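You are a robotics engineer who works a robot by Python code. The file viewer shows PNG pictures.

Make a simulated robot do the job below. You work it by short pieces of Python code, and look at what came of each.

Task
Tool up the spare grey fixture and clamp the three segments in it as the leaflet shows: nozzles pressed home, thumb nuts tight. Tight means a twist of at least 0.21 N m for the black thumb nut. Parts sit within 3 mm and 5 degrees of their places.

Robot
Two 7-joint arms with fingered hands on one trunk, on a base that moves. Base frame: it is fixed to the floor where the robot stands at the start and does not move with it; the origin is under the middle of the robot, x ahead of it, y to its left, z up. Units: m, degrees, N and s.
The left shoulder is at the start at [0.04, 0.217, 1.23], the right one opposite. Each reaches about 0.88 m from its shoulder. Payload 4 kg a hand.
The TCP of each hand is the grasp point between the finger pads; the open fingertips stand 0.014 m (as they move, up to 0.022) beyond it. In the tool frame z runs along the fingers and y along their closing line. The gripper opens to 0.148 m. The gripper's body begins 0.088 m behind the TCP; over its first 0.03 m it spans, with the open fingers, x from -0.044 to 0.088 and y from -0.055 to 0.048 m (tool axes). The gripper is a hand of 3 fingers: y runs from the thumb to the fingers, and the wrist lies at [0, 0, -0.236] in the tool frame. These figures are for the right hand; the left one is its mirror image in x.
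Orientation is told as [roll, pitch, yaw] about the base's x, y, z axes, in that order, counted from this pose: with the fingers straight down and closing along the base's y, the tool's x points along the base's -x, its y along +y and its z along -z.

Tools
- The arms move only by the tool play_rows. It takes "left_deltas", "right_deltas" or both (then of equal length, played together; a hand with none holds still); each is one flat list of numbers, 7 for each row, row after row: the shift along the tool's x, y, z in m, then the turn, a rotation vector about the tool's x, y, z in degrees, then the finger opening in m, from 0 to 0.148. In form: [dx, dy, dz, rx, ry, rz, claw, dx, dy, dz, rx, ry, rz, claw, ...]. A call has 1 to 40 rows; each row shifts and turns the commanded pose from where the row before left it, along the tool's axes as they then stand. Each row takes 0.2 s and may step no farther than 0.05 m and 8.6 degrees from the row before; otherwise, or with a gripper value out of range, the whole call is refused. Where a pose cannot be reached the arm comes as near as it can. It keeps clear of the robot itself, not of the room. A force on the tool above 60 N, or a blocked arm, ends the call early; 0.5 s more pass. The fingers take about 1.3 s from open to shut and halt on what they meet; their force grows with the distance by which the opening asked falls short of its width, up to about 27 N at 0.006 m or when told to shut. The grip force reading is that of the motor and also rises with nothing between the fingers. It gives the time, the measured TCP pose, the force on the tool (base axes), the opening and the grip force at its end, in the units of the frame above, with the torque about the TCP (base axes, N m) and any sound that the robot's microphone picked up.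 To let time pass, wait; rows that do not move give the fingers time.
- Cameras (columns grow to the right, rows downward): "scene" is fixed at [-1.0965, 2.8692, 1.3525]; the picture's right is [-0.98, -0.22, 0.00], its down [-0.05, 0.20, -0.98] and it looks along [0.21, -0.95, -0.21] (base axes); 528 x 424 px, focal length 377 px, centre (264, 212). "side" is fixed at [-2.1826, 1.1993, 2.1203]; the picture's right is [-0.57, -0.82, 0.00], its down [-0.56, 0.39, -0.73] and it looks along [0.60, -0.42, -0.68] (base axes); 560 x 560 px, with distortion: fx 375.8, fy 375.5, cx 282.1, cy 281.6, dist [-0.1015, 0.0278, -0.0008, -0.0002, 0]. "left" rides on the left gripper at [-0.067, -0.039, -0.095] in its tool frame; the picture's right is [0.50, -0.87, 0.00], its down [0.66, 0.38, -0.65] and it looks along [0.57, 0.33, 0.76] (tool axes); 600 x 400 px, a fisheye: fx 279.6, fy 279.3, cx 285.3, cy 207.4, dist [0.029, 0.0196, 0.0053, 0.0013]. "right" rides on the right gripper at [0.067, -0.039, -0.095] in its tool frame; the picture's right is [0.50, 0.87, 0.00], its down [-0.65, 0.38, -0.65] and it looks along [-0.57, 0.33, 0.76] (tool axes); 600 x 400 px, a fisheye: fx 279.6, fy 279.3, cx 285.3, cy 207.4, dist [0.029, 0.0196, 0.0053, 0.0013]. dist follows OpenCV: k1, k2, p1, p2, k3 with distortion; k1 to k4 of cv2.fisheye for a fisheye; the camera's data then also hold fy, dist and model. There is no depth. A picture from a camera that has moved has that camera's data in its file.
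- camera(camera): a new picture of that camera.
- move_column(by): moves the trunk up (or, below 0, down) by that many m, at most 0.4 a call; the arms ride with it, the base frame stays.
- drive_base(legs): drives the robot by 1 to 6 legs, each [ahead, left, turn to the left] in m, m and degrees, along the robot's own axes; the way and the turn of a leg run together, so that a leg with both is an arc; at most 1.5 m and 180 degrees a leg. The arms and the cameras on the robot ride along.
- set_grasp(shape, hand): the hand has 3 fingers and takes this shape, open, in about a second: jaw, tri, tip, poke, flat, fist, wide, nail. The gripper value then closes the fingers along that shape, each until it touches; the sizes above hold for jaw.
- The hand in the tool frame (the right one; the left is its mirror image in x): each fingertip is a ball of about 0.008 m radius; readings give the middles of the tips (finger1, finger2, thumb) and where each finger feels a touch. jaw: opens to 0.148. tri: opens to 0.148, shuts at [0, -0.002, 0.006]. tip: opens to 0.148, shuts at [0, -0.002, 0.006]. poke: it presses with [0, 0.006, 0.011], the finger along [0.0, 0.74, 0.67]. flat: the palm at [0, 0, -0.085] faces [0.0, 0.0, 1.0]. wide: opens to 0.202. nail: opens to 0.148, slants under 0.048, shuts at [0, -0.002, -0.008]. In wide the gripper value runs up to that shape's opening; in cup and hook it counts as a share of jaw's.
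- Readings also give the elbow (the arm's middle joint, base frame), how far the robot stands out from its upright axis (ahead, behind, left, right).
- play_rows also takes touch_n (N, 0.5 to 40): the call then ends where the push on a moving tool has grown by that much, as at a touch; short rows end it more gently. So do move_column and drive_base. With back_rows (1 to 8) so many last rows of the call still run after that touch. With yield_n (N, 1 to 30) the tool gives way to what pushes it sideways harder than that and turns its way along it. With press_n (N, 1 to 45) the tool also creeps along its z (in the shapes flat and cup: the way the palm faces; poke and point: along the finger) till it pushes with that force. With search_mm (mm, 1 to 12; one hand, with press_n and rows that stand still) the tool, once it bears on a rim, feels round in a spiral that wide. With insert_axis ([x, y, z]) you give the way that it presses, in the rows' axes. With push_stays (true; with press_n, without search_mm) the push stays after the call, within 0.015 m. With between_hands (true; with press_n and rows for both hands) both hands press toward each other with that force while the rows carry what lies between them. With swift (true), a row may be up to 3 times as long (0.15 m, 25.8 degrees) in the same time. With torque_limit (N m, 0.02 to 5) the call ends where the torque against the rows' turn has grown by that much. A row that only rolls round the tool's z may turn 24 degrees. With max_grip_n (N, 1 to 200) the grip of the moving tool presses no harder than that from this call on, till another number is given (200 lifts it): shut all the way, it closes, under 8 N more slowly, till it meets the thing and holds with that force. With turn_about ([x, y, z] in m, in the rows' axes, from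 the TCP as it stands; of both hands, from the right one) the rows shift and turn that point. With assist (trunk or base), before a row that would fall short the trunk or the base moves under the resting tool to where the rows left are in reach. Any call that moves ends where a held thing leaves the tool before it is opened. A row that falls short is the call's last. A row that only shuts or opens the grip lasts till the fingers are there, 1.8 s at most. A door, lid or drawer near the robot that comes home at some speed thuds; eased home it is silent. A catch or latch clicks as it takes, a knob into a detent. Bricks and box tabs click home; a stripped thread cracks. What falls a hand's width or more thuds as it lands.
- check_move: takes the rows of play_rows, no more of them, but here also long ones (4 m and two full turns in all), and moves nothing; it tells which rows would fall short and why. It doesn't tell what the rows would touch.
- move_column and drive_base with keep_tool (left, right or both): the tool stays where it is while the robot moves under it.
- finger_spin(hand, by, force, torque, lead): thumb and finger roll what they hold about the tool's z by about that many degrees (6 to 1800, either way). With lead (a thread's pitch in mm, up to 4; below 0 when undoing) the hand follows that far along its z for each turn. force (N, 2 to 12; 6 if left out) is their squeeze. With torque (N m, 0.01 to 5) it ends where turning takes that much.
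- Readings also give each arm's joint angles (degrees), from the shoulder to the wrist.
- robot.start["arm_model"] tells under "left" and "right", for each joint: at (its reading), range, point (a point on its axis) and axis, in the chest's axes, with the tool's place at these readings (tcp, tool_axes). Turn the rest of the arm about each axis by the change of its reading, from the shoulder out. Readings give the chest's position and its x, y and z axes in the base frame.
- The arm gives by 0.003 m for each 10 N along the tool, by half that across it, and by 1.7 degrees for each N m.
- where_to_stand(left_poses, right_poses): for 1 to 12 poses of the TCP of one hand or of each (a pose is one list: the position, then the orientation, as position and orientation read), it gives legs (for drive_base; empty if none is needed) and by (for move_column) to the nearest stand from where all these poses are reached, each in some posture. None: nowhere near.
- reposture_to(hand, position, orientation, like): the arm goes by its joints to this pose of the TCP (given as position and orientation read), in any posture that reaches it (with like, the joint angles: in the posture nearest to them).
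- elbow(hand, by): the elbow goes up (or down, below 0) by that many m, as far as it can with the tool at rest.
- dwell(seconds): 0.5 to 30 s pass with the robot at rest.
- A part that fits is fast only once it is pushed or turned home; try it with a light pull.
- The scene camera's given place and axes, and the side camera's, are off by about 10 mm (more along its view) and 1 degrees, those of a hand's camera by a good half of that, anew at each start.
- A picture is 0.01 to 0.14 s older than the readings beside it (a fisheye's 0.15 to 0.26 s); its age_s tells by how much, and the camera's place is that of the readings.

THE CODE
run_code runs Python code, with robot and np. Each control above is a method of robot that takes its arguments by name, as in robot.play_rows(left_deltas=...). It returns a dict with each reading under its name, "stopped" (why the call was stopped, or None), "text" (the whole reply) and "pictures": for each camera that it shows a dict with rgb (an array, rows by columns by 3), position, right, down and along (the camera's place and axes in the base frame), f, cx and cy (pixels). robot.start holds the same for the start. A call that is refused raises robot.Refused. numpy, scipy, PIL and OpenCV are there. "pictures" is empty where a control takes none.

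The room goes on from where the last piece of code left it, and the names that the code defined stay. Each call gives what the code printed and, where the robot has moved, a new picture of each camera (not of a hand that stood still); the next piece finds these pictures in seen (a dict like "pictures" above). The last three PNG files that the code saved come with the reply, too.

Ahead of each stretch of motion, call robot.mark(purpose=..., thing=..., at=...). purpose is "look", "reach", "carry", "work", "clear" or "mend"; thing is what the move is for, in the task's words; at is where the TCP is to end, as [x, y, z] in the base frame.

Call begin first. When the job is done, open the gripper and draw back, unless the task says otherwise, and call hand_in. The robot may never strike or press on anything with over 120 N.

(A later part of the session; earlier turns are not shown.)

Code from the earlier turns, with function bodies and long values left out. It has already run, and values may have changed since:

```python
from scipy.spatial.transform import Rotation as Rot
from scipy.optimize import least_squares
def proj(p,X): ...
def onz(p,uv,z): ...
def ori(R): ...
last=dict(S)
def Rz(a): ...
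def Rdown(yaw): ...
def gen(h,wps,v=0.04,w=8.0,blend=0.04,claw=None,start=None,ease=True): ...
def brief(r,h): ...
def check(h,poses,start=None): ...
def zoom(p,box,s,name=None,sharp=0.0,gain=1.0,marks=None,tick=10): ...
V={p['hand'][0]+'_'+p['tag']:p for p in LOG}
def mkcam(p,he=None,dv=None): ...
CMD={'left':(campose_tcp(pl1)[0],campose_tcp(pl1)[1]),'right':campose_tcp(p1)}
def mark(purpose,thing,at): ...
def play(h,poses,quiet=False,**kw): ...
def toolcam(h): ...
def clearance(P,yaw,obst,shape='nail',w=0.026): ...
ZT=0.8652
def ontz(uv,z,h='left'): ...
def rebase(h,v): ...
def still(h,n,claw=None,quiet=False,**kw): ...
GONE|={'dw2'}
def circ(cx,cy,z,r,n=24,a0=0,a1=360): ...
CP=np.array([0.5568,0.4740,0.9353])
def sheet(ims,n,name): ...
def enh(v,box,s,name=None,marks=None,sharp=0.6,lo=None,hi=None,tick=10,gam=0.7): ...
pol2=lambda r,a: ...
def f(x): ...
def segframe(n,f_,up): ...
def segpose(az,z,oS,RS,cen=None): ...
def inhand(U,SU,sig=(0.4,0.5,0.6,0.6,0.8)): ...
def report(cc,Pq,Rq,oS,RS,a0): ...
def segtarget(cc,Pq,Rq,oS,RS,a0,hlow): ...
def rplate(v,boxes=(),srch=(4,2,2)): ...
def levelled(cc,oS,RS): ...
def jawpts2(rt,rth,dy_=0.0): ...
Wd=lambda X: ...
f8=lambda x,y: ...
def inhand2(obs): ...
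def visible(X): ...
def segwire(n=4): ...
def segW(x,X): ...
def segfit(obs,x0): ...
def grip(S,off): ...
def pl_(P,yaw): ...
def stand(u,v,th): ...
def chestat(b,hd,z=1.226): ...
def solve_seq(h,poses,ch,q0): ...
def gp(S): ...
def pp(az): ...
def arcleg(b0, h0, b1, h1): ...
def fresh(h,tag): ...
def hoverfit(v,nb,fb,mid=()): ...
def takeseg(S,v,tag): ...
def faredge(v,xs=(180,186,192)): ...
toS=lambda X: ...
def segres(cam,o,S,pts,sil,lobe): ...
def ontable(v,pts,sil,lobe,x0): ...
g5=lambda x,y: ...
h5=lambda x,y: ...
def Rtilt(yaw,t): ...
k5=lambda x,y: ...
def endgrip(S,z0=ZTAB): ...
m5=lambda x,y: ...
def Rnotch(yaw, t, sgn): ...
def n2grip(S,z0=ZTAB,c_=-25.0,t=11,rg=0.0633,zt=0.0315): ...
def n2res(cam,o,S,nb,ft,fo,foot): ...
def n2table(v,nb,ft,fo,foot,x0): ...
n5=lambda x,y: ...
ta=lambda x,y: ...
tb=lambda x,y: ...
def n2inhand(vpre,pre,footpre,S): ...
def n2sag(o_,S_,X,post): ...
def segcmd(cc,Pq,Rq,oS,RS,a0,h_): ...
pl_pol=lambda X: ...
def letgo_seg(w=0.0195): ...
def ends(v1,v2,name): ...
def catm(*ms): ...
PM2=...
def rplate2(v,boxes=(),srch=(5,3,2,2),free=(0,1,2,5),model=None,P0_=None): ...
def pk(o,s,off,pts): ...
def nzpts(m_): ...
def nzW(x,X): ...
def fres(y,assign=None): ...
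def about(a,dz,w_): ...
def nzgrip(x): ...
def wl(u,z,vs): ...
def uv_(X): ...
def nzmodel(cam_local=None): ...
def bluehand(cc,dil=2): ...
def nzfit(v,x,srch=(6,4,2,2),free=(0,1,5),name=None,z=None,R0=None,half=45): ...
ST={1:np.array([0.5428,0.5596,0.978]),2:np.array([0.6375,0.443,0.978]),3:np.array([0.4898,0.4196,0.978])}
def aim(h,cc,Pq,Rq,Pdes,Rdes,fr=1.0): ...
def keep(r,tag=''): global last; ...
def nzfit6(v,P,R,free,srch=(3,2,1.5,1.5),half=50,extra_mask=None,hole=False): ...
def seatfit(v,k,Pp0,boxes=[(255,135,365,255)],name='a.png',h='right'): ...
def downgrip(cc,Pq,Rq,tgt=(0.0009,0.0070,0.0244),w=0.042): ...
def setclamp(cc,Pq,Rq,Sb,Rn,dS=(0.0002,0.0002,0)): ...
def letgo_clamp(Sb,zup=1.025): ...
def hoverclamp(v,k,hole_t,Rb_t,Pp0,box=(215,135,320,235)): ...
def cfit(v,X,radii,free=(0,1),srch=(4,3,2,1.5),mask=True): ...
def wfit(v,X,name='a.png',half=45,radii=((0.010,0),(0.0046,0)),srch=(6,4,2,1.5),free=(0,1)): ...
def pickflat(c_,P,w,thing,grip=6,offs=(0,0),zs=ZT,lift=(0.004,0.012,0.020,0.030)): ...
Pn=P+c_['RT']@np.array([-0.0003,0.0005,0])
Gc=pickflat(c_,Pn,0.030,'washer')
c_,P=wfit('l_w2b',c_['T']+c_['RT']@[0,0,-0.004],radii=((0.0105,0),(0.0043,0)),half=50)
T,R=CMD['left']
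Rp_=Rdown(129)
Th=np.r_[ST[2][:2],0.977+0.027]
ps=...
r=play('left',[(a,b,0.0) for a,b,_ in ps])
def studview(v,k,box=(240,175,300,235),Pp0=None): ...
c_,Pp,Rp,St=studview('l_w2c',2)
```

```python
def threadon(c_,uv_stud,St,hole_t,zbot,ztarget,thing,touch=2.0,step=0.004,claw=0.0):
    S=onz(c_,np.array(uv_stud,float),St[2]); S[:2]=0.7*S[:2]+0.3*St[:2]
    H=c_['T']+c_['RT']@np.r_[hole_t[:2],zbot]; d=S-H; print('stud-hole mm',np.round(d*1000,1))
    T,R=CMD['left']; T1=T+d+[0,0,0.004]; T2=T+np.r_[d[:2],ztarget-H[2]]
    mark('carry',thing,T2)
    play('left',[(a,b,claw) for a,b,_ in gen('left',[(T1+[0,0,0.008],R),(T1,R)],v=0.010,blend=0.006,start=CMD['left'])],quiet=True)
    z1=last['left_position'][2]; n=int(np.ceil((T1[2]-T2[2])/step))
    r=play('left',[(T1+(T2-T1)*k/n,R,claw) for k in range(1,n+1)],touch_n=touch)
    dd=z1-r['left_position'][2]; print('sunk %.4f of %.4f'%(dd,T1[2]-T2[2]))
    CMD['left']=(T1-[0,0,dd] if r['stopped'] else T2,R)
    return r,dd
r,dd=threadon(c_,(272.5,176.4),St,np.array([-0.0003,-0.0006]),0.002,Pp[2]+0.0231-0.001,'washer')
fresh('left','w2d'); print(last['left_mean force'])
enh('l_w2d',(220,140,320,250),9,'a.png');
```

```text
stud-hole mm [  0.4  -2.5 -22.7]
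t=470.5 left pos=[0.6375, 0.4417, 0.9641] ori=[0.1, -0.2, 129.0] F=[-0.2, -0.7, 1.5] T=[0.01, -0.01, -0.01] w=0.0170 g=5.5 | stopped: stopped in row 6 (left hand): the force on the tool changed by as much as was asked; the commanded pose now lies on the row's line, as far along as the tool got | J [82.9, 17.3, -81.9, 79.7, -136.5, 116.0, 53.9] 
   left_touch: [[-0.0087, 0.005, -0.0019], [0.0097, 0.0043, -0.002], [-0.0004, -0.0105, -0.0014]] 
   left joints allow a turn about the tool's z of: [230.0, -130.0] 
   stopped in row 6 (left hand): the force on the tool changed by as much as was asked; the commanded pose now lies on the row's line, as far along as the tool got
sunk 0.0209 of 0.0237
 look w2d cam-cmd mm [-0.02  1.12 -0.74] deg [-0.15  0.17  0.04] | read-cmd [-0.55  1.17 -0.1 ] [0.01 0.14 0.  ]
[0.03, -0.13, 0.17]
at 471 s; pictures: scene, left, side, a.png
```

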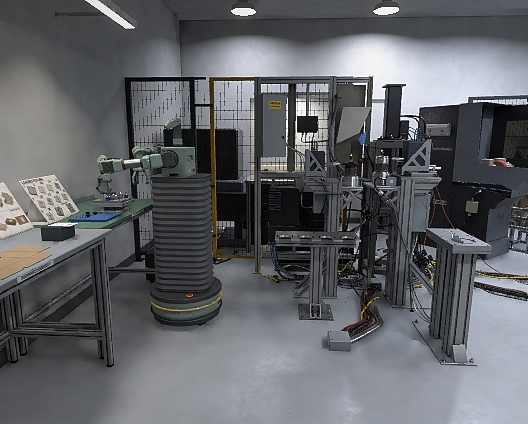

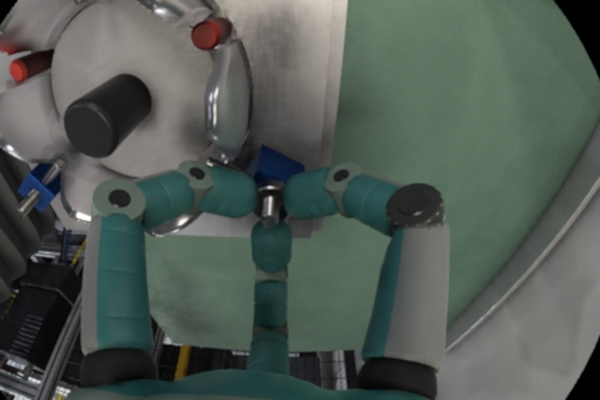

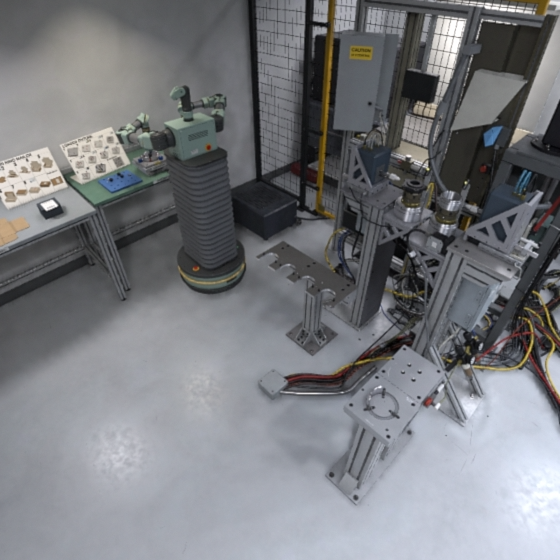

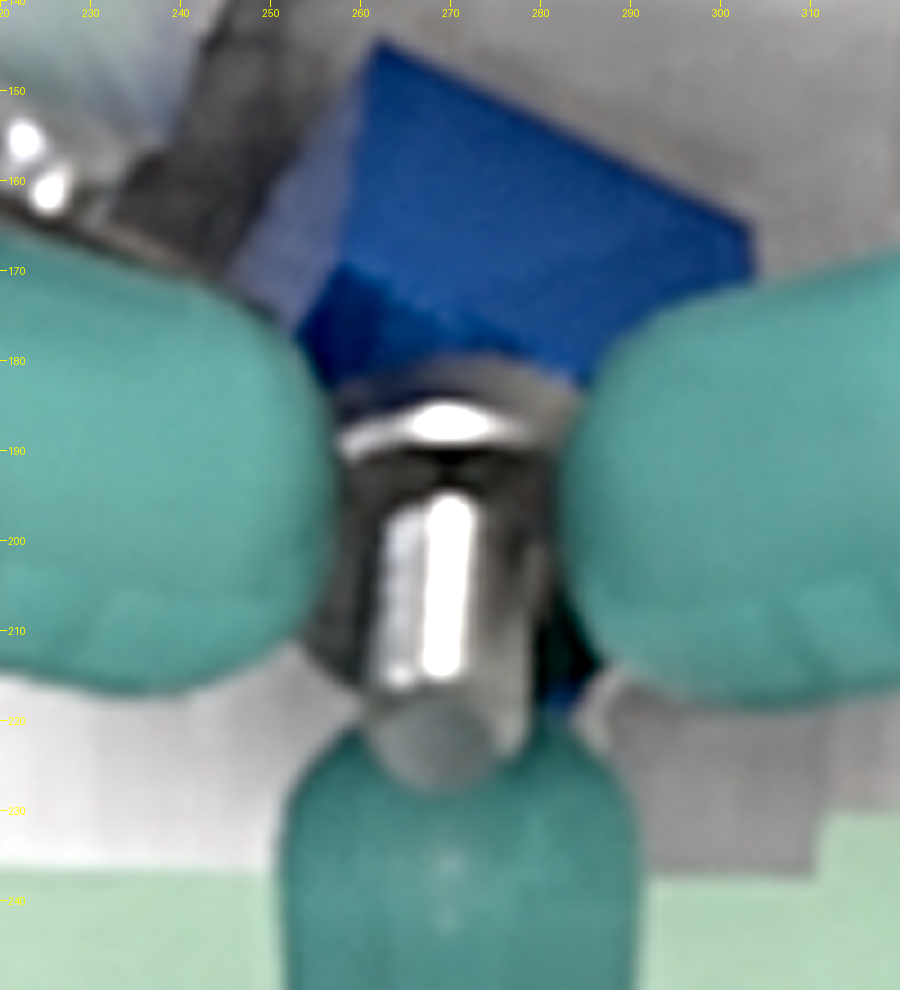

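```python
def leaveto(target,Rg,w,thing_from,thing_to,zup=1.015,wopen=0.029,via=None,zat=None):
    T,R=CMD['left']; y0=ori(R)[2]; y1=ori(Rg)[2]
    mark('clear',thing_from,(T[0],T[1],T[2]+0.02))
    play('left',[(T+[0,0,0.0005],R,wopen),(T+[0,0,0.004],R,wopen),(T+[0,0,0.014],R,wopen)],quiet=True)
    mark('reach',thing_to,(target[0],target[1],ZT if zat is None else zat))
    edge=np.array([target[0],max(target[1]-0.02,0.655) if target[1]<0.70 else 0.68,zup])
    wps=[(np.r_[T[:2],zup],R),(edge,Rdown(y0*0.3+y1*0.7)),(target+[0,0,0.035],Rg),(target,Rg)]
    ps=gen('left',wps,v=0.038,blend=[0.025,0.04,0.03],start=CMD['left'])
    ps=[(a,b,wopen if (i<2 or abs(w-wopen)<0.003) else w) for i,(a,b,_) in enumerate(ps)]
    return play('left',ps)
GONE.add('wa2')
W1=np.array([0.5306,0.6655,ZT])
r=leaveto(W1+[-0.001,-0.0045,0.028],Rdown(85),0.034,'washer','washer')
fresh('left','w1a')
c_,P=wfit('l_w1a',W1+[0,0,0.0044],radii=((0.0104,0),(0.0048,0)),half=55)
```

```text
t=476.4 left pos=[0.5288, 0.661, 0.8917] ori=[-0.1, 0.0, 85.2] F=[-0.5, 0.2, 0.0] T=[-0.01, 0.0, 0.01] w=0.0340 g=0.1 | stopped: None | J [77.9, 53.1, -90.2, 102.7, -129.5, 98.2, 7.4] 
   left joints allow a turn about the tool's z of: [190.0, -190.0]
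 look w1a cam-cmd mm [-0.04  0.54 -1.67] deg [-0.06 -0.05  0.15] | read-cmd [-0.4 -0.1 -1.5] [-0.11 -0.09  0.2 ]
l_w1a [0.5314 0.6649 0.8696] (25, 79, 0.97) in tool [-3.9 -1.6 22.7]
at 477 s; pictures: scene, left, side, a.png
```

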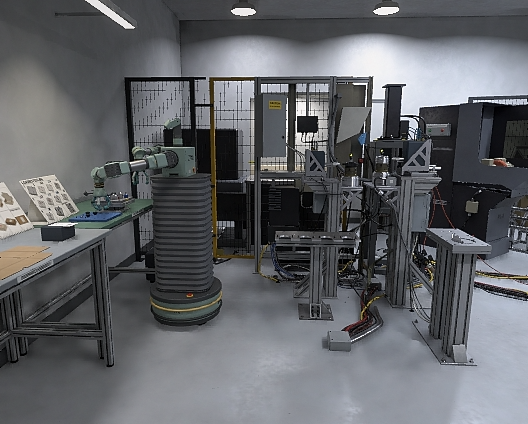

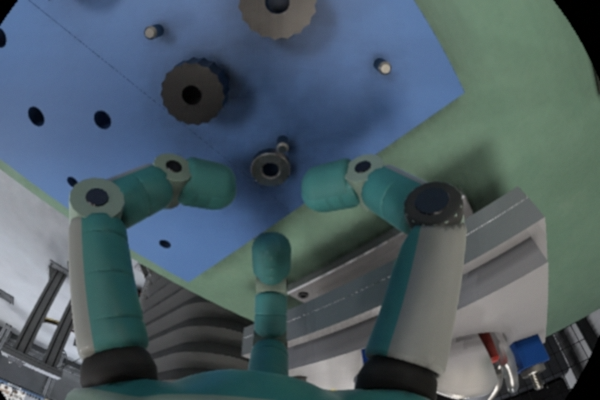

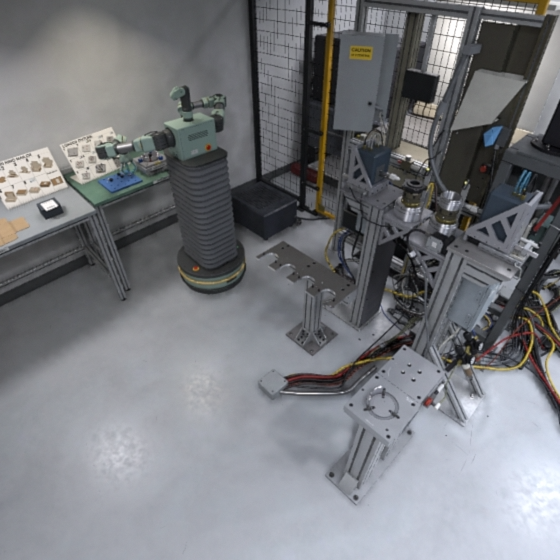

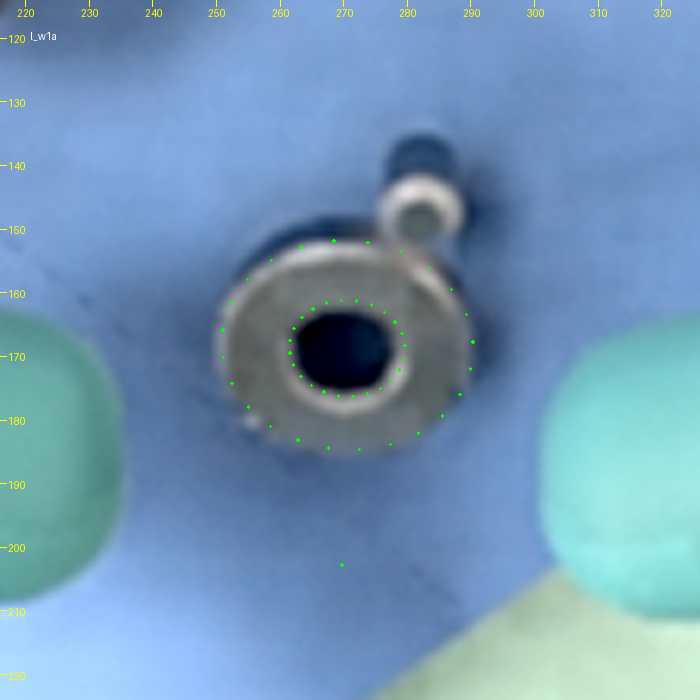

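```python
pg=onz(c_,np.array([282.1,147.3]),0.8737); nu=onz(c_,np.array([190.,94.5]),0.884); print(pg,nu)
best=[]
for dx in(-0.003,-0.002,-0.001,0):
    for dy in(-0.005,-0.004,-0.003):
        G=np.r_[P[:2]+[dx,dy],ZT]
        cl=min(clearance(G,85.15,{'pg':(pg,0.003),'nu':(nu,0.0138)},'nail',ww)[0] for ww in(0.034,0.025,0.017))
        cw=clearance(G+[0,0,0.000],85.15,{'wa':(P+[0,0,0.004],0.0104)},'nail',0.034)[0]+0.001
        best.append((round(cl*1000,1),round(cw*1000,1),dx,dy))
print(sorted(best,key=lambda b:-min(b[0],b[1]))[:5], 'now',np.round((c_['T']-P)*1000,1))
```

```text
[0.5451 0.674  0.8737] [0.532  0.7212 0.884 ]
[(np.float64(3.5), np.float64(3.9), -0.003, -0.005), (np.float64(3.6), np.float64(3.3), -0.002, -0.005), (np.float64(2.8), np.float64(3.0), 0, -0.004), (np.float64(3.6), np.float64(2.7), -0.001, -0.005), (np.float64(2.6), np.float64(4.1), -0.002, -0.004)] now [-1.9 -3.7 22.7]
at 477 s; pictures: none, as the robot has not moved
```

```python
Gc=pickflat(c_,P,0.034,'washer',offs=(-0.0018,-0.0047))
R=CMD['left'][1]
ok=0.014<last['left_gripper_width']<0.021
def carryto(k,Gc,thing,zh=1.004,zup=1.012,yaw=129,lift=(0.004,0.012,0.020),off=(0.0,-0.0015,0.002)):
    R=CMD['left'][1]; y0=ori(R)[2]; Th=np.r_[ST[k][:2],zh]+off
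    ps=[(Gc+[0,0,z],R,0.0) for z in lift]
    ps+=[(a,b,0.0) for a,b,_ in gen('left',[(np.r_[Gc[0],min(Gc[1]-0.003,0.70),zup],Rdown(y0*0.6+yaw*0.4)),(Th*[1,1,0]+[0,0.03,zup+0.003],Rdown(yaw)),(Th,Rdown(yaw))],v=0.035,blend=[0.045,0.02],start=ps[-1][:2])]
    mark('carry',thing,(ST[k][0],ST[k][1],0.962))
    return ps
if ok:
    ps=carryto(3,Gc,'washer')
    for p in ps: print(np.round(p[0],4),np.round(ori(p[1]),1))
    _c=check('left',ps+[(ps[-1][0]-[0,0,0.045],ps[-1][1],0)],start=CMD['left'])
```

```text
F [0.5, 0.3, -0.5] None
t=479.1 left pos=[0.5292, 0.6596, 0.8648] ori=[-0.1, 0.0, 85.2] F=[-1.2, 0.0, 0.4] T=[0.03, 0.0, -0.02] w=0.0341 g=0.0 | stopped: None | J [74.8, 52.1, -90.3, 100.9, -130.6, 95.2, 8.3] 
   left_mean force: [-0.22, 0.16, 0.1] 
   left_touch: [[-0.0164, 0.0116, -0.0005], -, -] 
   left joints allow a turn about the tool's z of: [190.0, -190.0]
sank 0.0030999999999999917 [[-0.0219, 0.013, -0.0093], [0.0218, 0.0114, -0.01], [0.0003, -0.025, -0.0089]]
t=480.1 left pos=[0.5293, 0.6594, 0.8649] ori=[-0.1, 0.0, 85.2] F=[-0.1, -0.7, 2.2] T=[-0.01, -0.01, -0.01] w=0.0203 g=0.0 | stopped: None | J [74.8, 52.1, -90.3, 100.9, -130.6, 95.2, 8.3] 
   left_touch: [[-0.0133, 0.0083, -0.0024], [0.0118, 0.0062, -0.0013], [0.0002, -0.0172, -0.0024]] 
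   left joints allow a turn about the tool's z of: [190.0, -190.0]
[[-0.016, 0.0087, -0.0082], [0.0123, 0.0077, -0.0081], [-0.0006, -0.0186, -0.0082]]
[0.5297 0.66   0.8701] [ 0.  0. 85.]
[0.5297 0.66   0.8781] [ 0.  0. 85.]
[0.5297 0.66   0.8861] [ 0.  0. 85.]
[0.5297 0.6596 0.9022] [ 0.   0.  87.2]
[0.5297 0.6589 0.9343] [ 0.   0.  91.7]
[0.5297 0.6581 0.9664] [ 0.   0.  96.2]
[0.5283 0.6497 0.9968] [  0.    0.  101.6]
[0.5232 0.6228 1.0119] [  0.    0.  106.9]
[0.5172 0.5912 1.0129] [  0.    0.  110.9]
[0.5111 0.5597 1.0134] [  0.    0.  114.9]
[0.5051 0.5281 1.0139] [  0.    0.  118.9]
[0.4991 0.4966 1.0143] [  0.    0.  122.9]
[0.4931 0.465  1.0147] [  0.    0.  126.9]
[0.4898 0.4335 1.0106] [  0.   0. 129.]
[0.4898 0.4181 1.006 ] [  0.   0. 129.]
every row is in reach
left fingertips at the last pose, as now bent (base frame): [[0.472, 0.427, 0.969], [0.492, 0.405, 0.969], [0.504, 0.431, 0.969]]
at 480 s; pictures: scene, left, side
```

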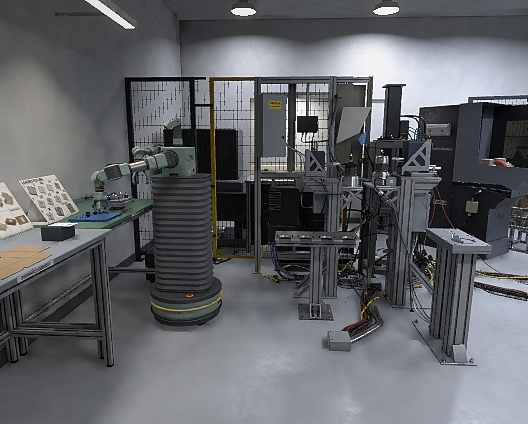

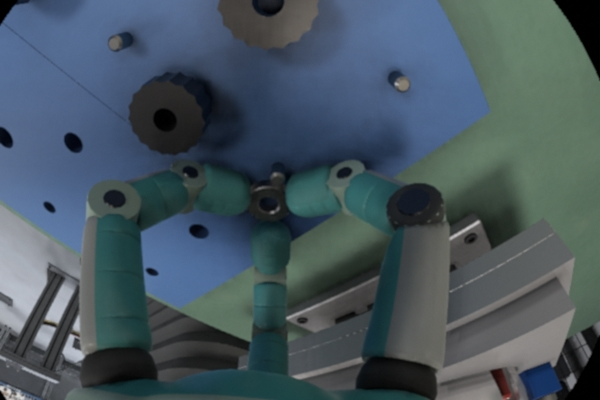

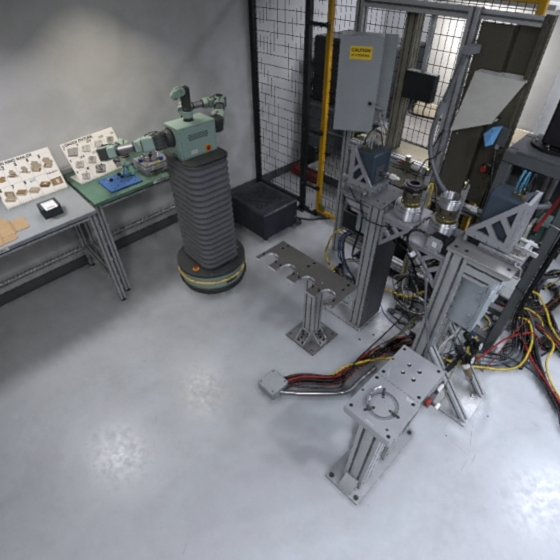

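```python
r=keep(robot.dwell(seconds=0.5)); brief(r,'left'); print(r['left_fingertips'])
if r['left_gripper_force']>4 and r['left_gripper_width']>0.014:
    r=play('left',ps[:3]); print(r['left_fingertips'])
    if not r['stopped'] and r['left_gripper_width']>0.014:
        r=play('left',ps[3:])
        fresh('left','w1c')
        c_,Pp,Rp,St=studview('l_w1c',3)
```

```text
t=480.6 left pos=[0.5294, 0.6595, 0.8645] ori=[-0.1, 0.0, 85.2] F=[0.7, 0.2, 1.1] T=[0.0, 0.0, -0.03] w=0.0187 g=5.8 | stopped: None | J [74.7, 52.1, -90.3, 100.9, -130.6, 95.1, 8.3] 
   left_mean force: [-0.39, -0.61, 2.09] 
   left_touch: [[-0.0117, 0.0055, -0.0053], [0.0047, 0.0019, -0.0063], [-0.0023, -0.0132, -0.0059]]
[[-0.0155, 0.0087, -0.0089], [0.0102, 0.0063, -0.0093], [0.0004, -0.0181, -0.0088]]
t=482.5 left pos=[0.5299, 0.6608, 0.8867] ori=[-0.1, 0.1, 85.2] F=[-0.8, 0.1, -0.1] T=[0.0, 0.03, -0.01] w=0.0173 g=6.0 | stopped: None | J [77.2, 52.8, -90.2, 102.2, -129.7, 97.6, 7.5] 
   left_touch: [[-0.0119, 0.0027, -0.0029], [0.0061, 0.0011, -0.0026], [-0.0031, -0.0128, -0.004]] 
   left joints allow a turn about the tool's z of: [190.0, -190.0]
[[-0.0155, 0.0087, -0.0089], [0.0089, 0.0052, -0.0087], [0.0006, -0.017, -0.0083]]
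t=486.1 left pos=[0.4897, 0.4195, 1.0065] ori=[0.0, 0.1, 128.8] F=[0.1, -0.7, 0.2] T=[-0.02, 0.02, 0.01] w=0.0170 g=4.0 | stopped: None | J [84.2, 24.5, -78.9, 117.4, -134.6, 124.5, 79.5] 
   left_touch: [[-0.0117, 0.004, -0.0021], [0.0051, 0.0042, -0.0023], [-0.0031, -0.0118, -0.0032]] 
   left joints allow a turn about the tool's z of: [270.0, -110.0]
 look w1c cam-cmd mm [ 0.41  2.22 -0.47] deg [-0.08 -0.09 -0.14] | read-cmd [-0.2  1.4  0.5] [-0.08 -0.06 -0.2 ]
plate [ 0.5 -0.9  0.5] [0.   0.   8.92] (89, 131, 0.39)
stud top [0.4898 0.4186 0.9776] in tool [ 0.3  0.4 28.5] px [272.  170.2]
at 487 s; pictures: scene, left, side, a.png, b.png
```

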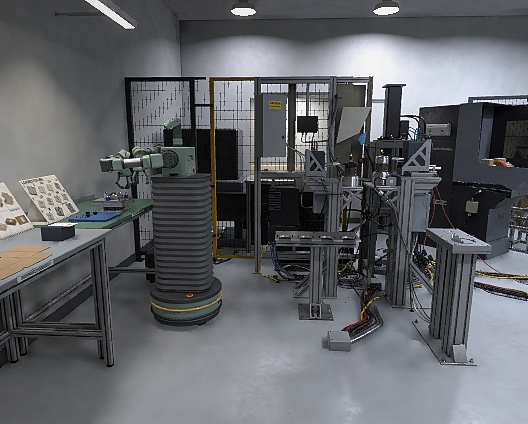

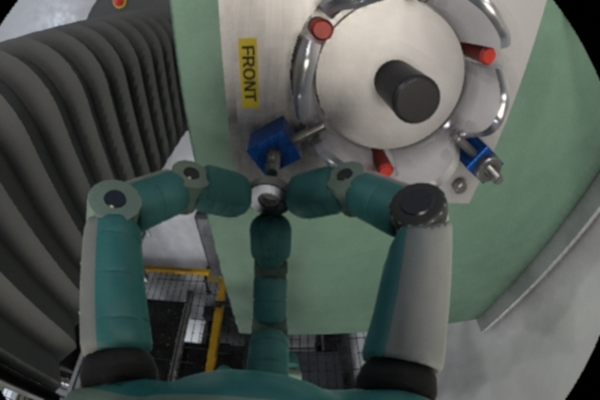

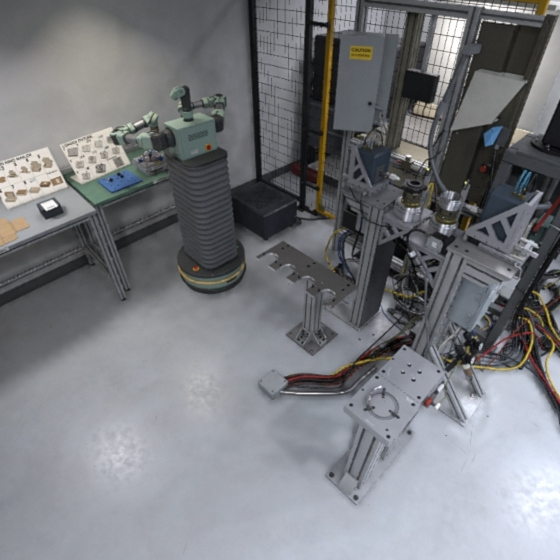

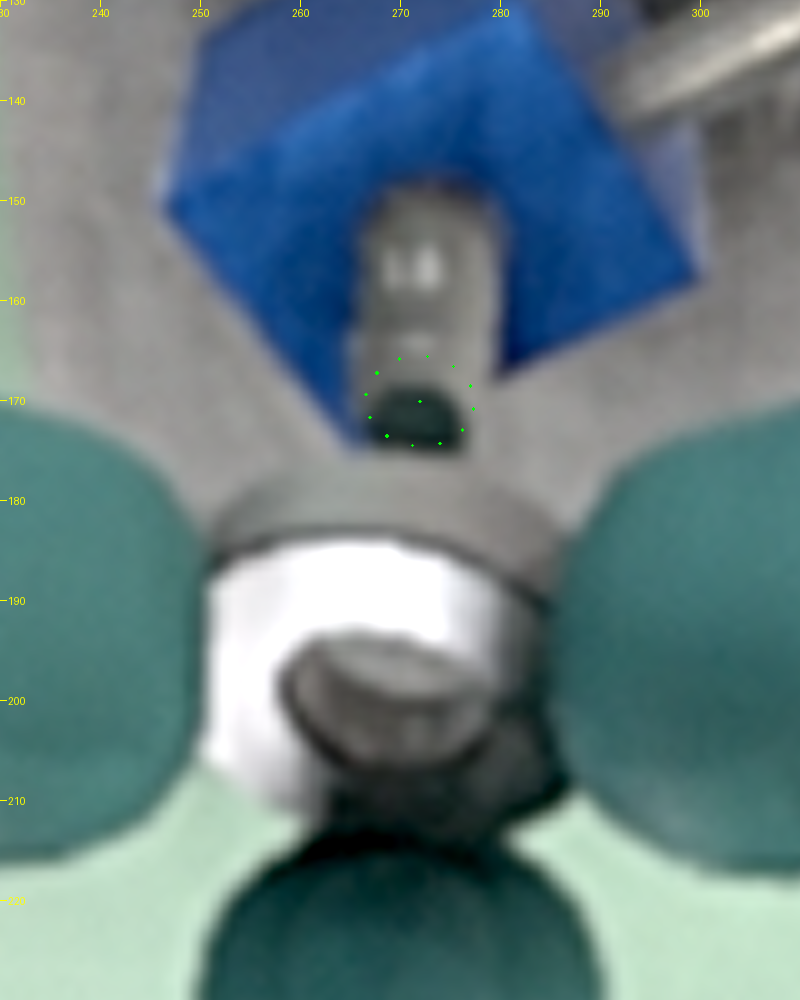

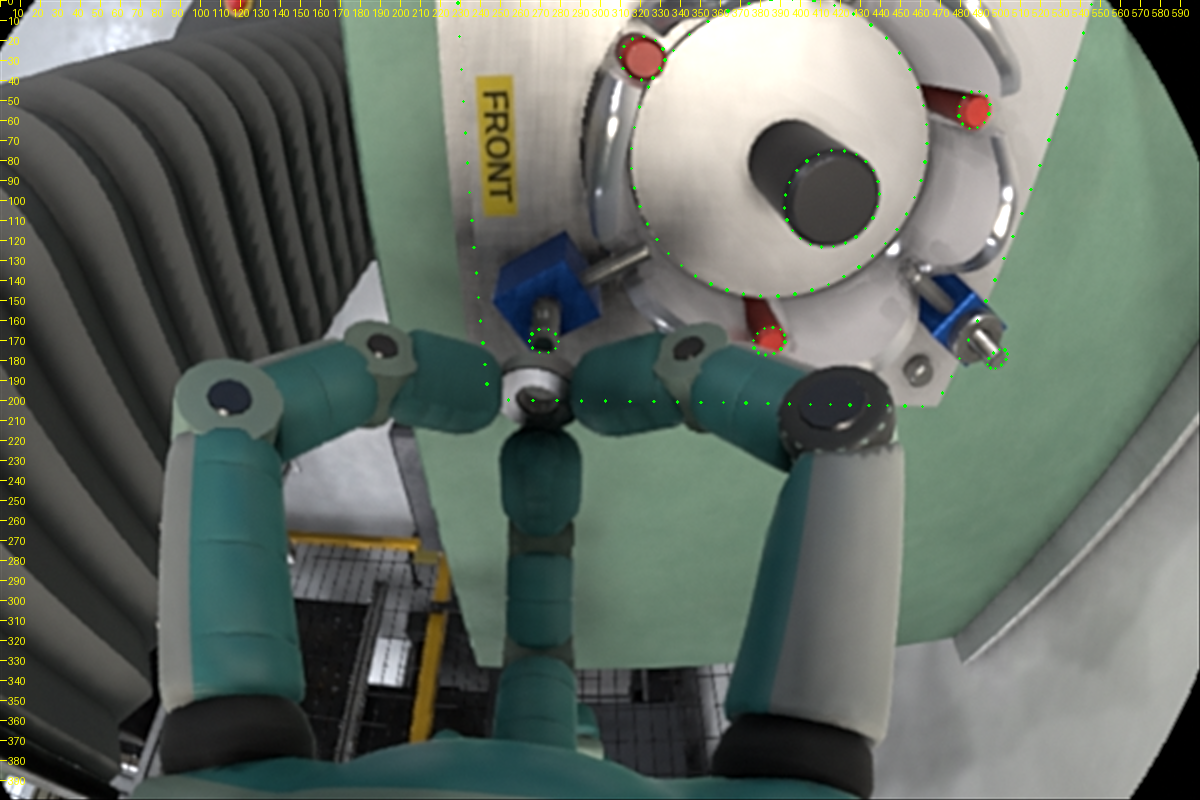

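```python
print(np.round(ontz((268.5,200.0),-0.002)*1000,1))
St2=St+[0,0,0.0008]
r,dd=threadon(c_,(271.4,172.2),St2,np.array([-0.0031,-0.0014]),0.002,Pp[2]+0.0231-0.001,'washer')
fresh('left','w1d'); print(last['left_mean force'])
enh('l_w1d',(220,140,320,250),9,'a.png');
```

```text
[-3.1 -1.3 -2. ]
stud-hole mm [  0.7  -4.4 -25.7]
t=488.9 left pos=[0.4904, 0.4141, 0.982] ori=[0.0, 0.1, 128.8] F=[-0.8, -0.3, 0.6] T=[-0.06, 0.01, 0.0] w=0.0164 g=4.7 | stopped: stopped in row 3 (left hand): the force on the tool changed by as much as was asked; the commanded pose now lies on the row's line, as far along as the tool got | J [81.6, 23.9, -80.6, 117.0, -136.8, 122.4, 80.6] 
   left_touch: [[-0.0138, 0.0033, -0.0021], [0.0049, 0.0037, 0.0], [-0.0019, -0.0119, -0.004]] 
   left joints allow a turn about the tool's z of: [270.0, -110.0] 
   stopped in row 3 (left hand): the force on the tool changed by as much as was asked; the commanded pose now lies on the row's line, as far along as the tool got
sunk 0.0028 of 0.0245
 look w1d cam-cmd mm [-1.08  2.43  1.39] deg [-0.02 -0.04 -0.16] | read-cmd [0.12 0.61 0.55] [-0.08 -0.06 -0.2 ]
[-0.42, 0.16, 0.09]
at 489 s; pictures: scene, left, side, a.png
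```

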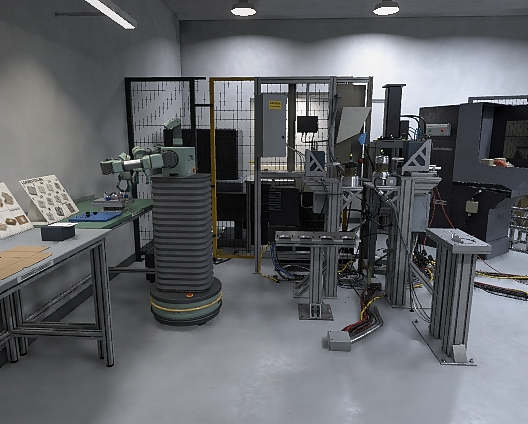

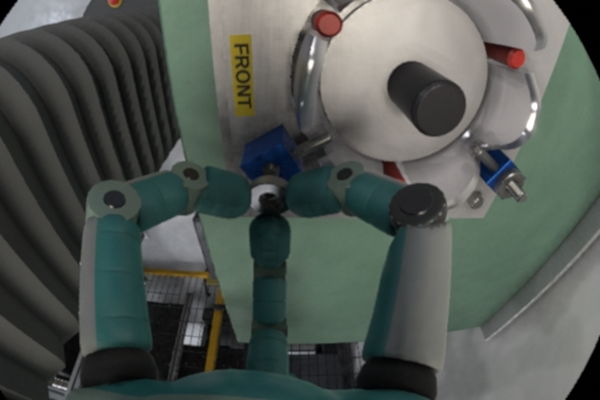

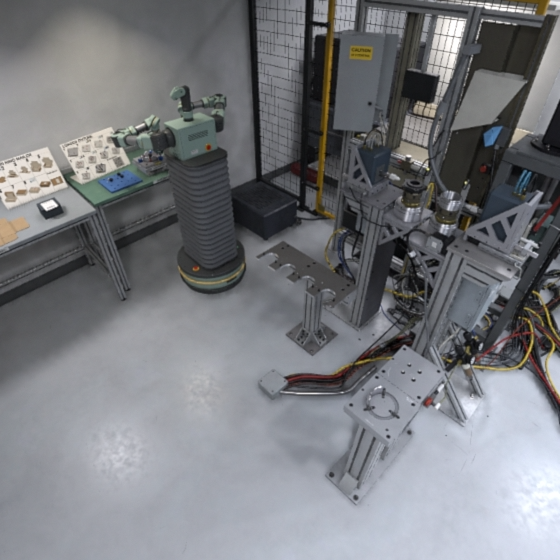

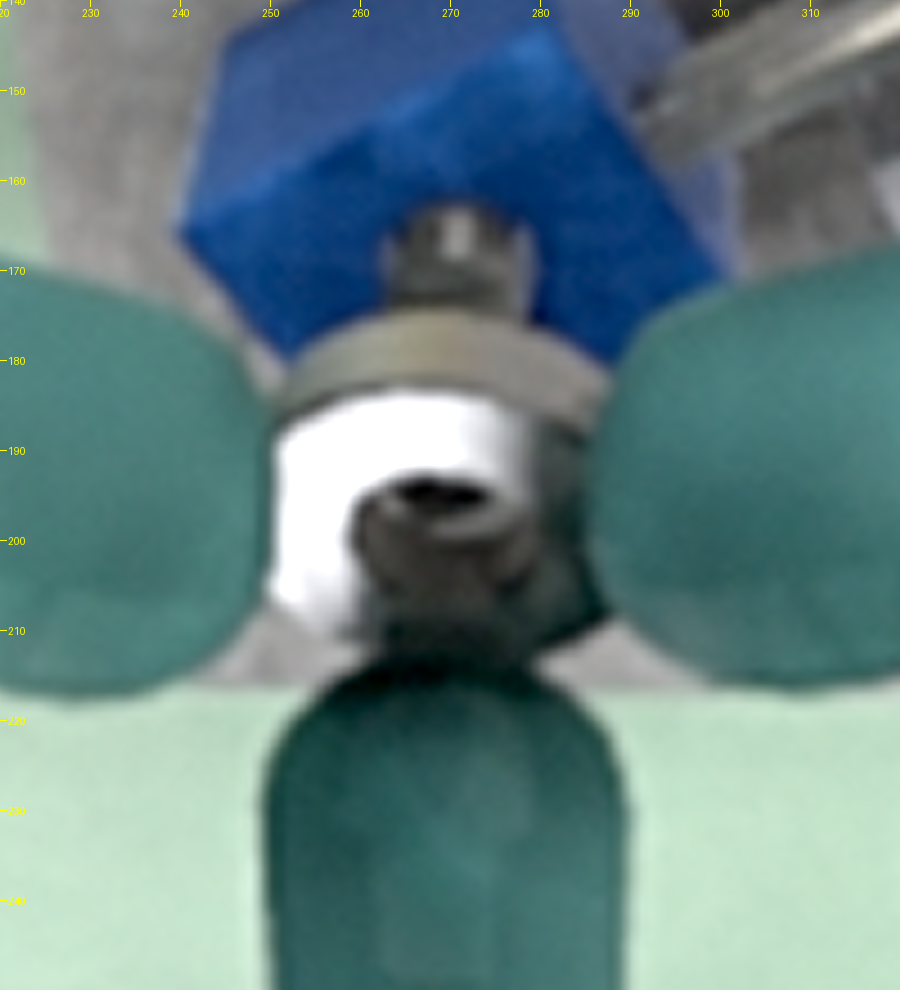

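```python
def wpose(v,pts,x0,t=0.0044,ro=0.0104,ri=0.0046):
    tcl=toolcam('left')
    def circle(x,r_,z):
        Rw=Rot.from_rotvec([x[3],x[4],0]).as_matrix(); a=np.linspace(0,2*np.pi,360,endpoint=False)
        return proj(tcl,np.c_[r_*np.cos(a),r_*np.sin(a),np.full(360,z)]@Rw.T+x[:3])
    defs={'ot':(ro,0),'ob':(ro,t),'it':(ri,0),'ib':(ri-0.0004,t-0.0003)}
    def f(x):
        out=[]
        for k,P_ in pts.items():
            C__=circle(x,*defs[k]); cen=C__.mean(0)
            for p in P_:
                i=np.linalg.norm(C__-p,axis=1).argmin(); tg=C__[(i+1)%360]-C__[i-1]; n=np.array([-tg[1],tg[0]])/np.linalg.norm(tg); out.append((p-C__[i])@n)
        return np.r_[out,(x[2]-x0[2])/0.001]
    s=least_squares(f,x0,x_scale=[1e-3,1e-3,1e-3,0.1,0.1]); x=s.x
    print(v,'top centre',np.round(x[:3]*1000,1),'tilt rotvec',np.round(np.degrees(x[3:]),1),'rms %.2f'%np.sqrt(np.mean(s.fun**2)))
    mk=np.concatenate([circle(x,*d)[::12] for d in defs.values()])
    return x,enh(v,(235,160,305,230),10,None,marks=mk)
q=lambda x,y:(220+x/9,140+y/9)
pts={'ob':[q(300,355),q(350,325),q(430,309),q(520,320),q(590,360)],'ot':[q(285,425),q(350,395),q(420,388),q(500,398),q(570,432),q(600,622),q(550,648),q(330,640),q(280,608)],
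     'it':[q(352,540),q(370,497),q(430,475),q(500,490),q(535,545),q(375,585)],'ib':[q(400,515),q(450,537),q(505,530)]}
x1,im1=wpose('l_w1d',{k:np.array(v) for k,v in pts.items()},np.array([-0.003,-0.0014,-0.003,0,0]))
q=lambda x,y:(230+x/10,130+y/10)
pts={'ob':[q(225,510),q(290,470),q(370,455),q(480,470),q(555,525)],'ot':[q(225,565),q(290,540),q(370,533),q(460,548),q(540,600),q(570,795),q(520,830),q(270,815),q(210,770)],
     'it':[q(280,690),q(310,645),q(380,632),q(460,650),q(498,710),q(470,755),q(400,772),q(320,750)],'ib':[q(340,675),q(420,698),q(480,690)]}
x0_,im0=wpose('l_w1c',{k:np.array(v) for k,v in pts.items()},np.array([-0.003,-0.0014,-0.003,0,0]))
sheet([im0,im1],2,'a.png')
c_,Pp,Rp=rplate2('l_w1d',boxes=[(240,175,300,235)],P0_=Pp)
Sb=Pp+Rp@np.r_[pol2(0.0867,210),0]
for hz in(0.041,0.042,0.043): print('stud top in tool',np.round(c_['RT'].T@(Sb+[0,0,hz]-c_['T'])*1000,1),proj(c_,Sb+[0,0,hz]))
Rw=Rot.from_rotvec([x1[3],x1[4],0]).as_matrix(); print('washer bottom centre',np.round((x1[:3]+Rw@[0,0,0.0044])*1000,1))
```

```text
l_w1d top centre [-4.5 -2.5 -3.7] tilt rotvec [ 5.1 -5.2] rms 0.71
l_w1c top centre [-4.  -2.1 -3.4] tilt rotvec [ 8.1 -2.6] rms 0.57
plate [ 0.  -0.7  1.2] [0.   0.   9.05] (79, 120, 0.33)
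stud top in tool [-3.7 -2.1  4.6] [269.9069 189.8002]
stud top in tool [-3.7 -2.1  3.6] [269.8071 191.093 ]
stud top in tool [-3.7 -2.1  2.6] [269.7063 192.4013]
washer bottom centre [-4.9 -2.9  0.7]
at 489 s; pictures: a.png
```

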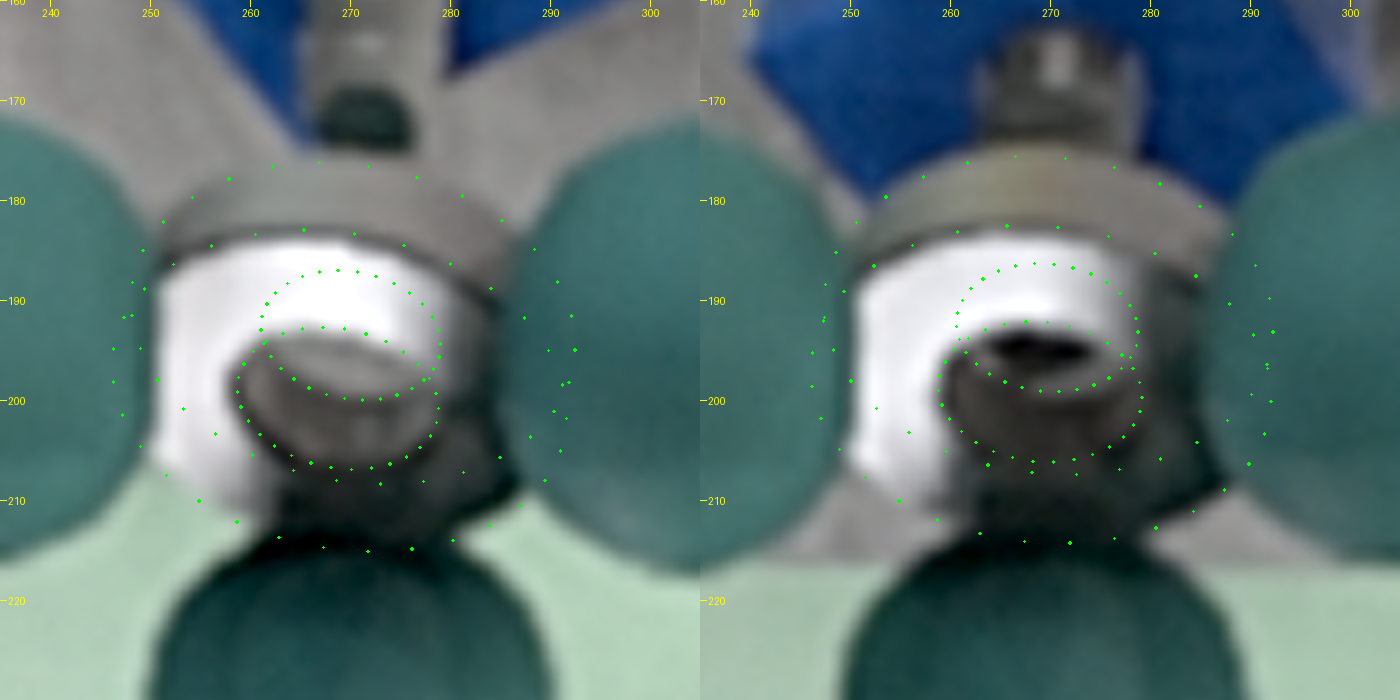

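```python
T,R=CMD['left']; cen=np.array([-0.0035,-0.0019,0.002])
dRt=Rot.from_rotvec(-np.array([6.5,-4.2,0]),degrees=True).as_matrix(); R1=R@dRt
C0=T+R@cen+R@np.array([-0.0003,-0.0002,0]); T1=C0-R1@cen
Rh=R@Rot.from_rotvec(-np.array([6.5,-4.2,0])*0.5,degrees=True).as_matrix()
ps=[(C0-Rh@cen+[0,0,0.0005],Rh,0.0),(T1+[0,0,0.0005],R1,0.0)]+[(T1-[0,0,z],R1,0.0) for z in(0.002,0.005,0.008,0.011,0.014)]
mark('mend','washer',T1-[0,0,0.014])
z1=last['left_position'][2]
r=play('left',ps,touch_n=3); dd=z1-r['left_position'][2]; print('sunk',dd)
CMD['left']=(T1-[0,0,dd] if r['stopped'] else ps[-1][0],R1)
fresh('left','w1e'); print(last['left_mean force'])
enh('l_w1e',(220,140,320,250),9,'a.png');
```

```text
t=491.0 left pos=[0.49, 0.4156, 0.9823] ori=[6.5, 4.0, 129.0] F=[-0.7, -0.4, 0.0] T=[0.0, 0.01, -0.02] w=0.0165 g=6.6 | stopped: stopped in row 5 (left hand): the force on the tool changed by as much as was asked; the commanded pose now lies on the row's line, as far along as the tool got | J [77.5, 27.5, -75.3, 116.4, -132.6, 118.3, 78.1] 
   left_touch: [[-0.0123, 0.0022, -0.0019], [0.0055, 0.0036, -0.002], [-0.0023, -0.0116, -0.0023]] 
   left joints allow a turn about the tool's z of: [260.0, -120.0] 
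   stopped in row 5 (left hand): the force on the tool changed by as much as was asked; the commanded pose now lies on the row's line, as far along as the tool got
sunk -0.00019999999999997797
 look w1e cam-cmd mm [-1.02  1.99  0.57] deg [ 0.01 -0.1  -0.13] | read-cmd [-0.34  1.37  0.1 ] [ 0.16  0.11 -0.24]
[-0.06, 0.34, -0.38]
at 491 s; pictures: scene, left, side, a.png
```

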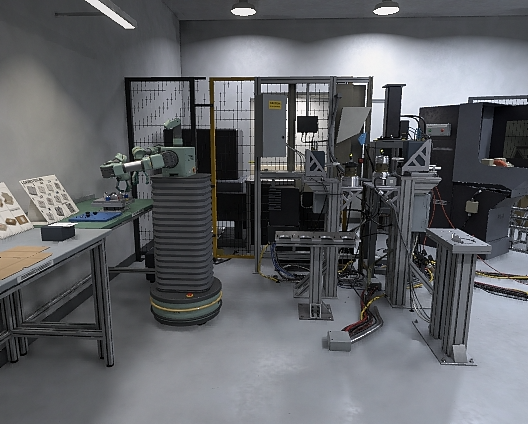

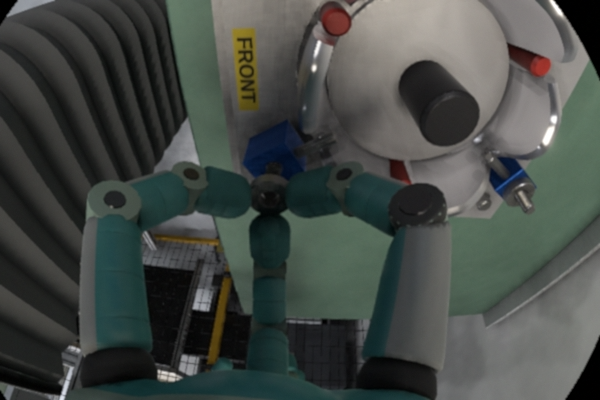

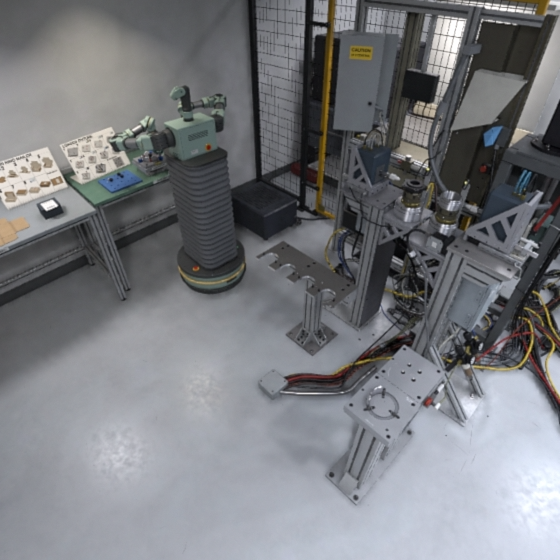

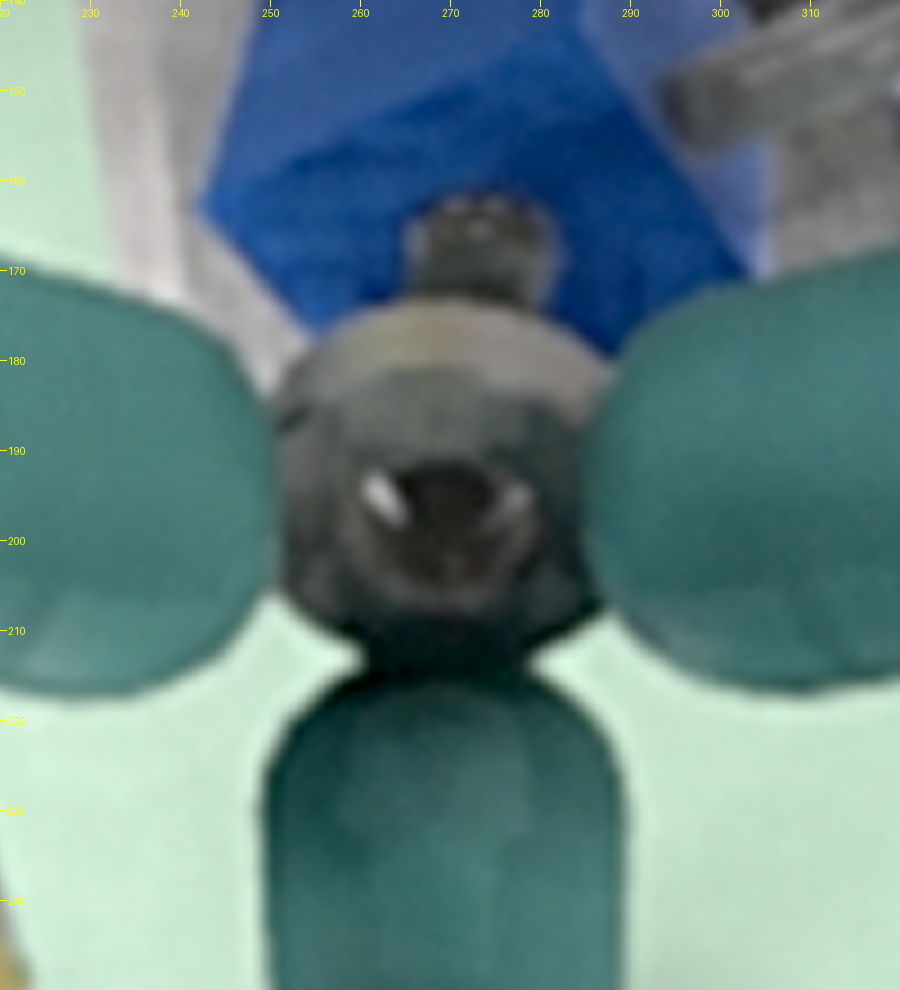

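```python
T,R=CMD['left']; ax=R.T@np.array([0,0,-1.0]); z1=last['left_position'][2]
r=still('left',3,claw=0.0,press_n=4,search_mm=2.5,insert_axis=[float(a) for a in ax])
print('sunk',z1-r['left_position'][2],r['left_fingertips'])
fresh('left','w1f'); print(last['left_mean force'])
enh('l_w1f',(220,140,320,250),9,'a.png');
```

```text
t=511.0 left pos=[0.4909, 0.4162, 0.9643] ori=[6.3, 4.1, 129.2] F=[-1.7, -2.0, 1.1] T=[0.03, 0.04, 0.03] w=0.0172 g=5.9 | stopped: None | J [76.0, 27.9, -76.8, 116.0, -133.6, 116.2, 78.3] 
   left_mean force: [-0.06, -0.83, 2.05] 
   left_touch: [[-0.0115, 0.0052, -0.0022], [0.0077, 0.0033, -0.0014], [-0.0015, -0.0108, -0.0023]] 
   left joints allow a turn about the tool's z of: [260.0, -120.0] 
   the left tool went since the first touch: [0.0003, 0.0011, 0.0]
sunk 0.017999999999999905 [[-0.0146, 0.0104, -0.009], [0.011, 0.0073, -0.0078], [0.0001, -0.0177, -0.0084]]
 look w1f cam-cmd mm [-1.41  0.6  -0.02] deg [ 0.13 -0.   -0.12] | read-cmd [0.  0.  0.1] [ 0.28 -0.04 -0.12]
[-2.28, -2.5, 1.87]
at 511 s; pictures: scene, left, side, a.png
```

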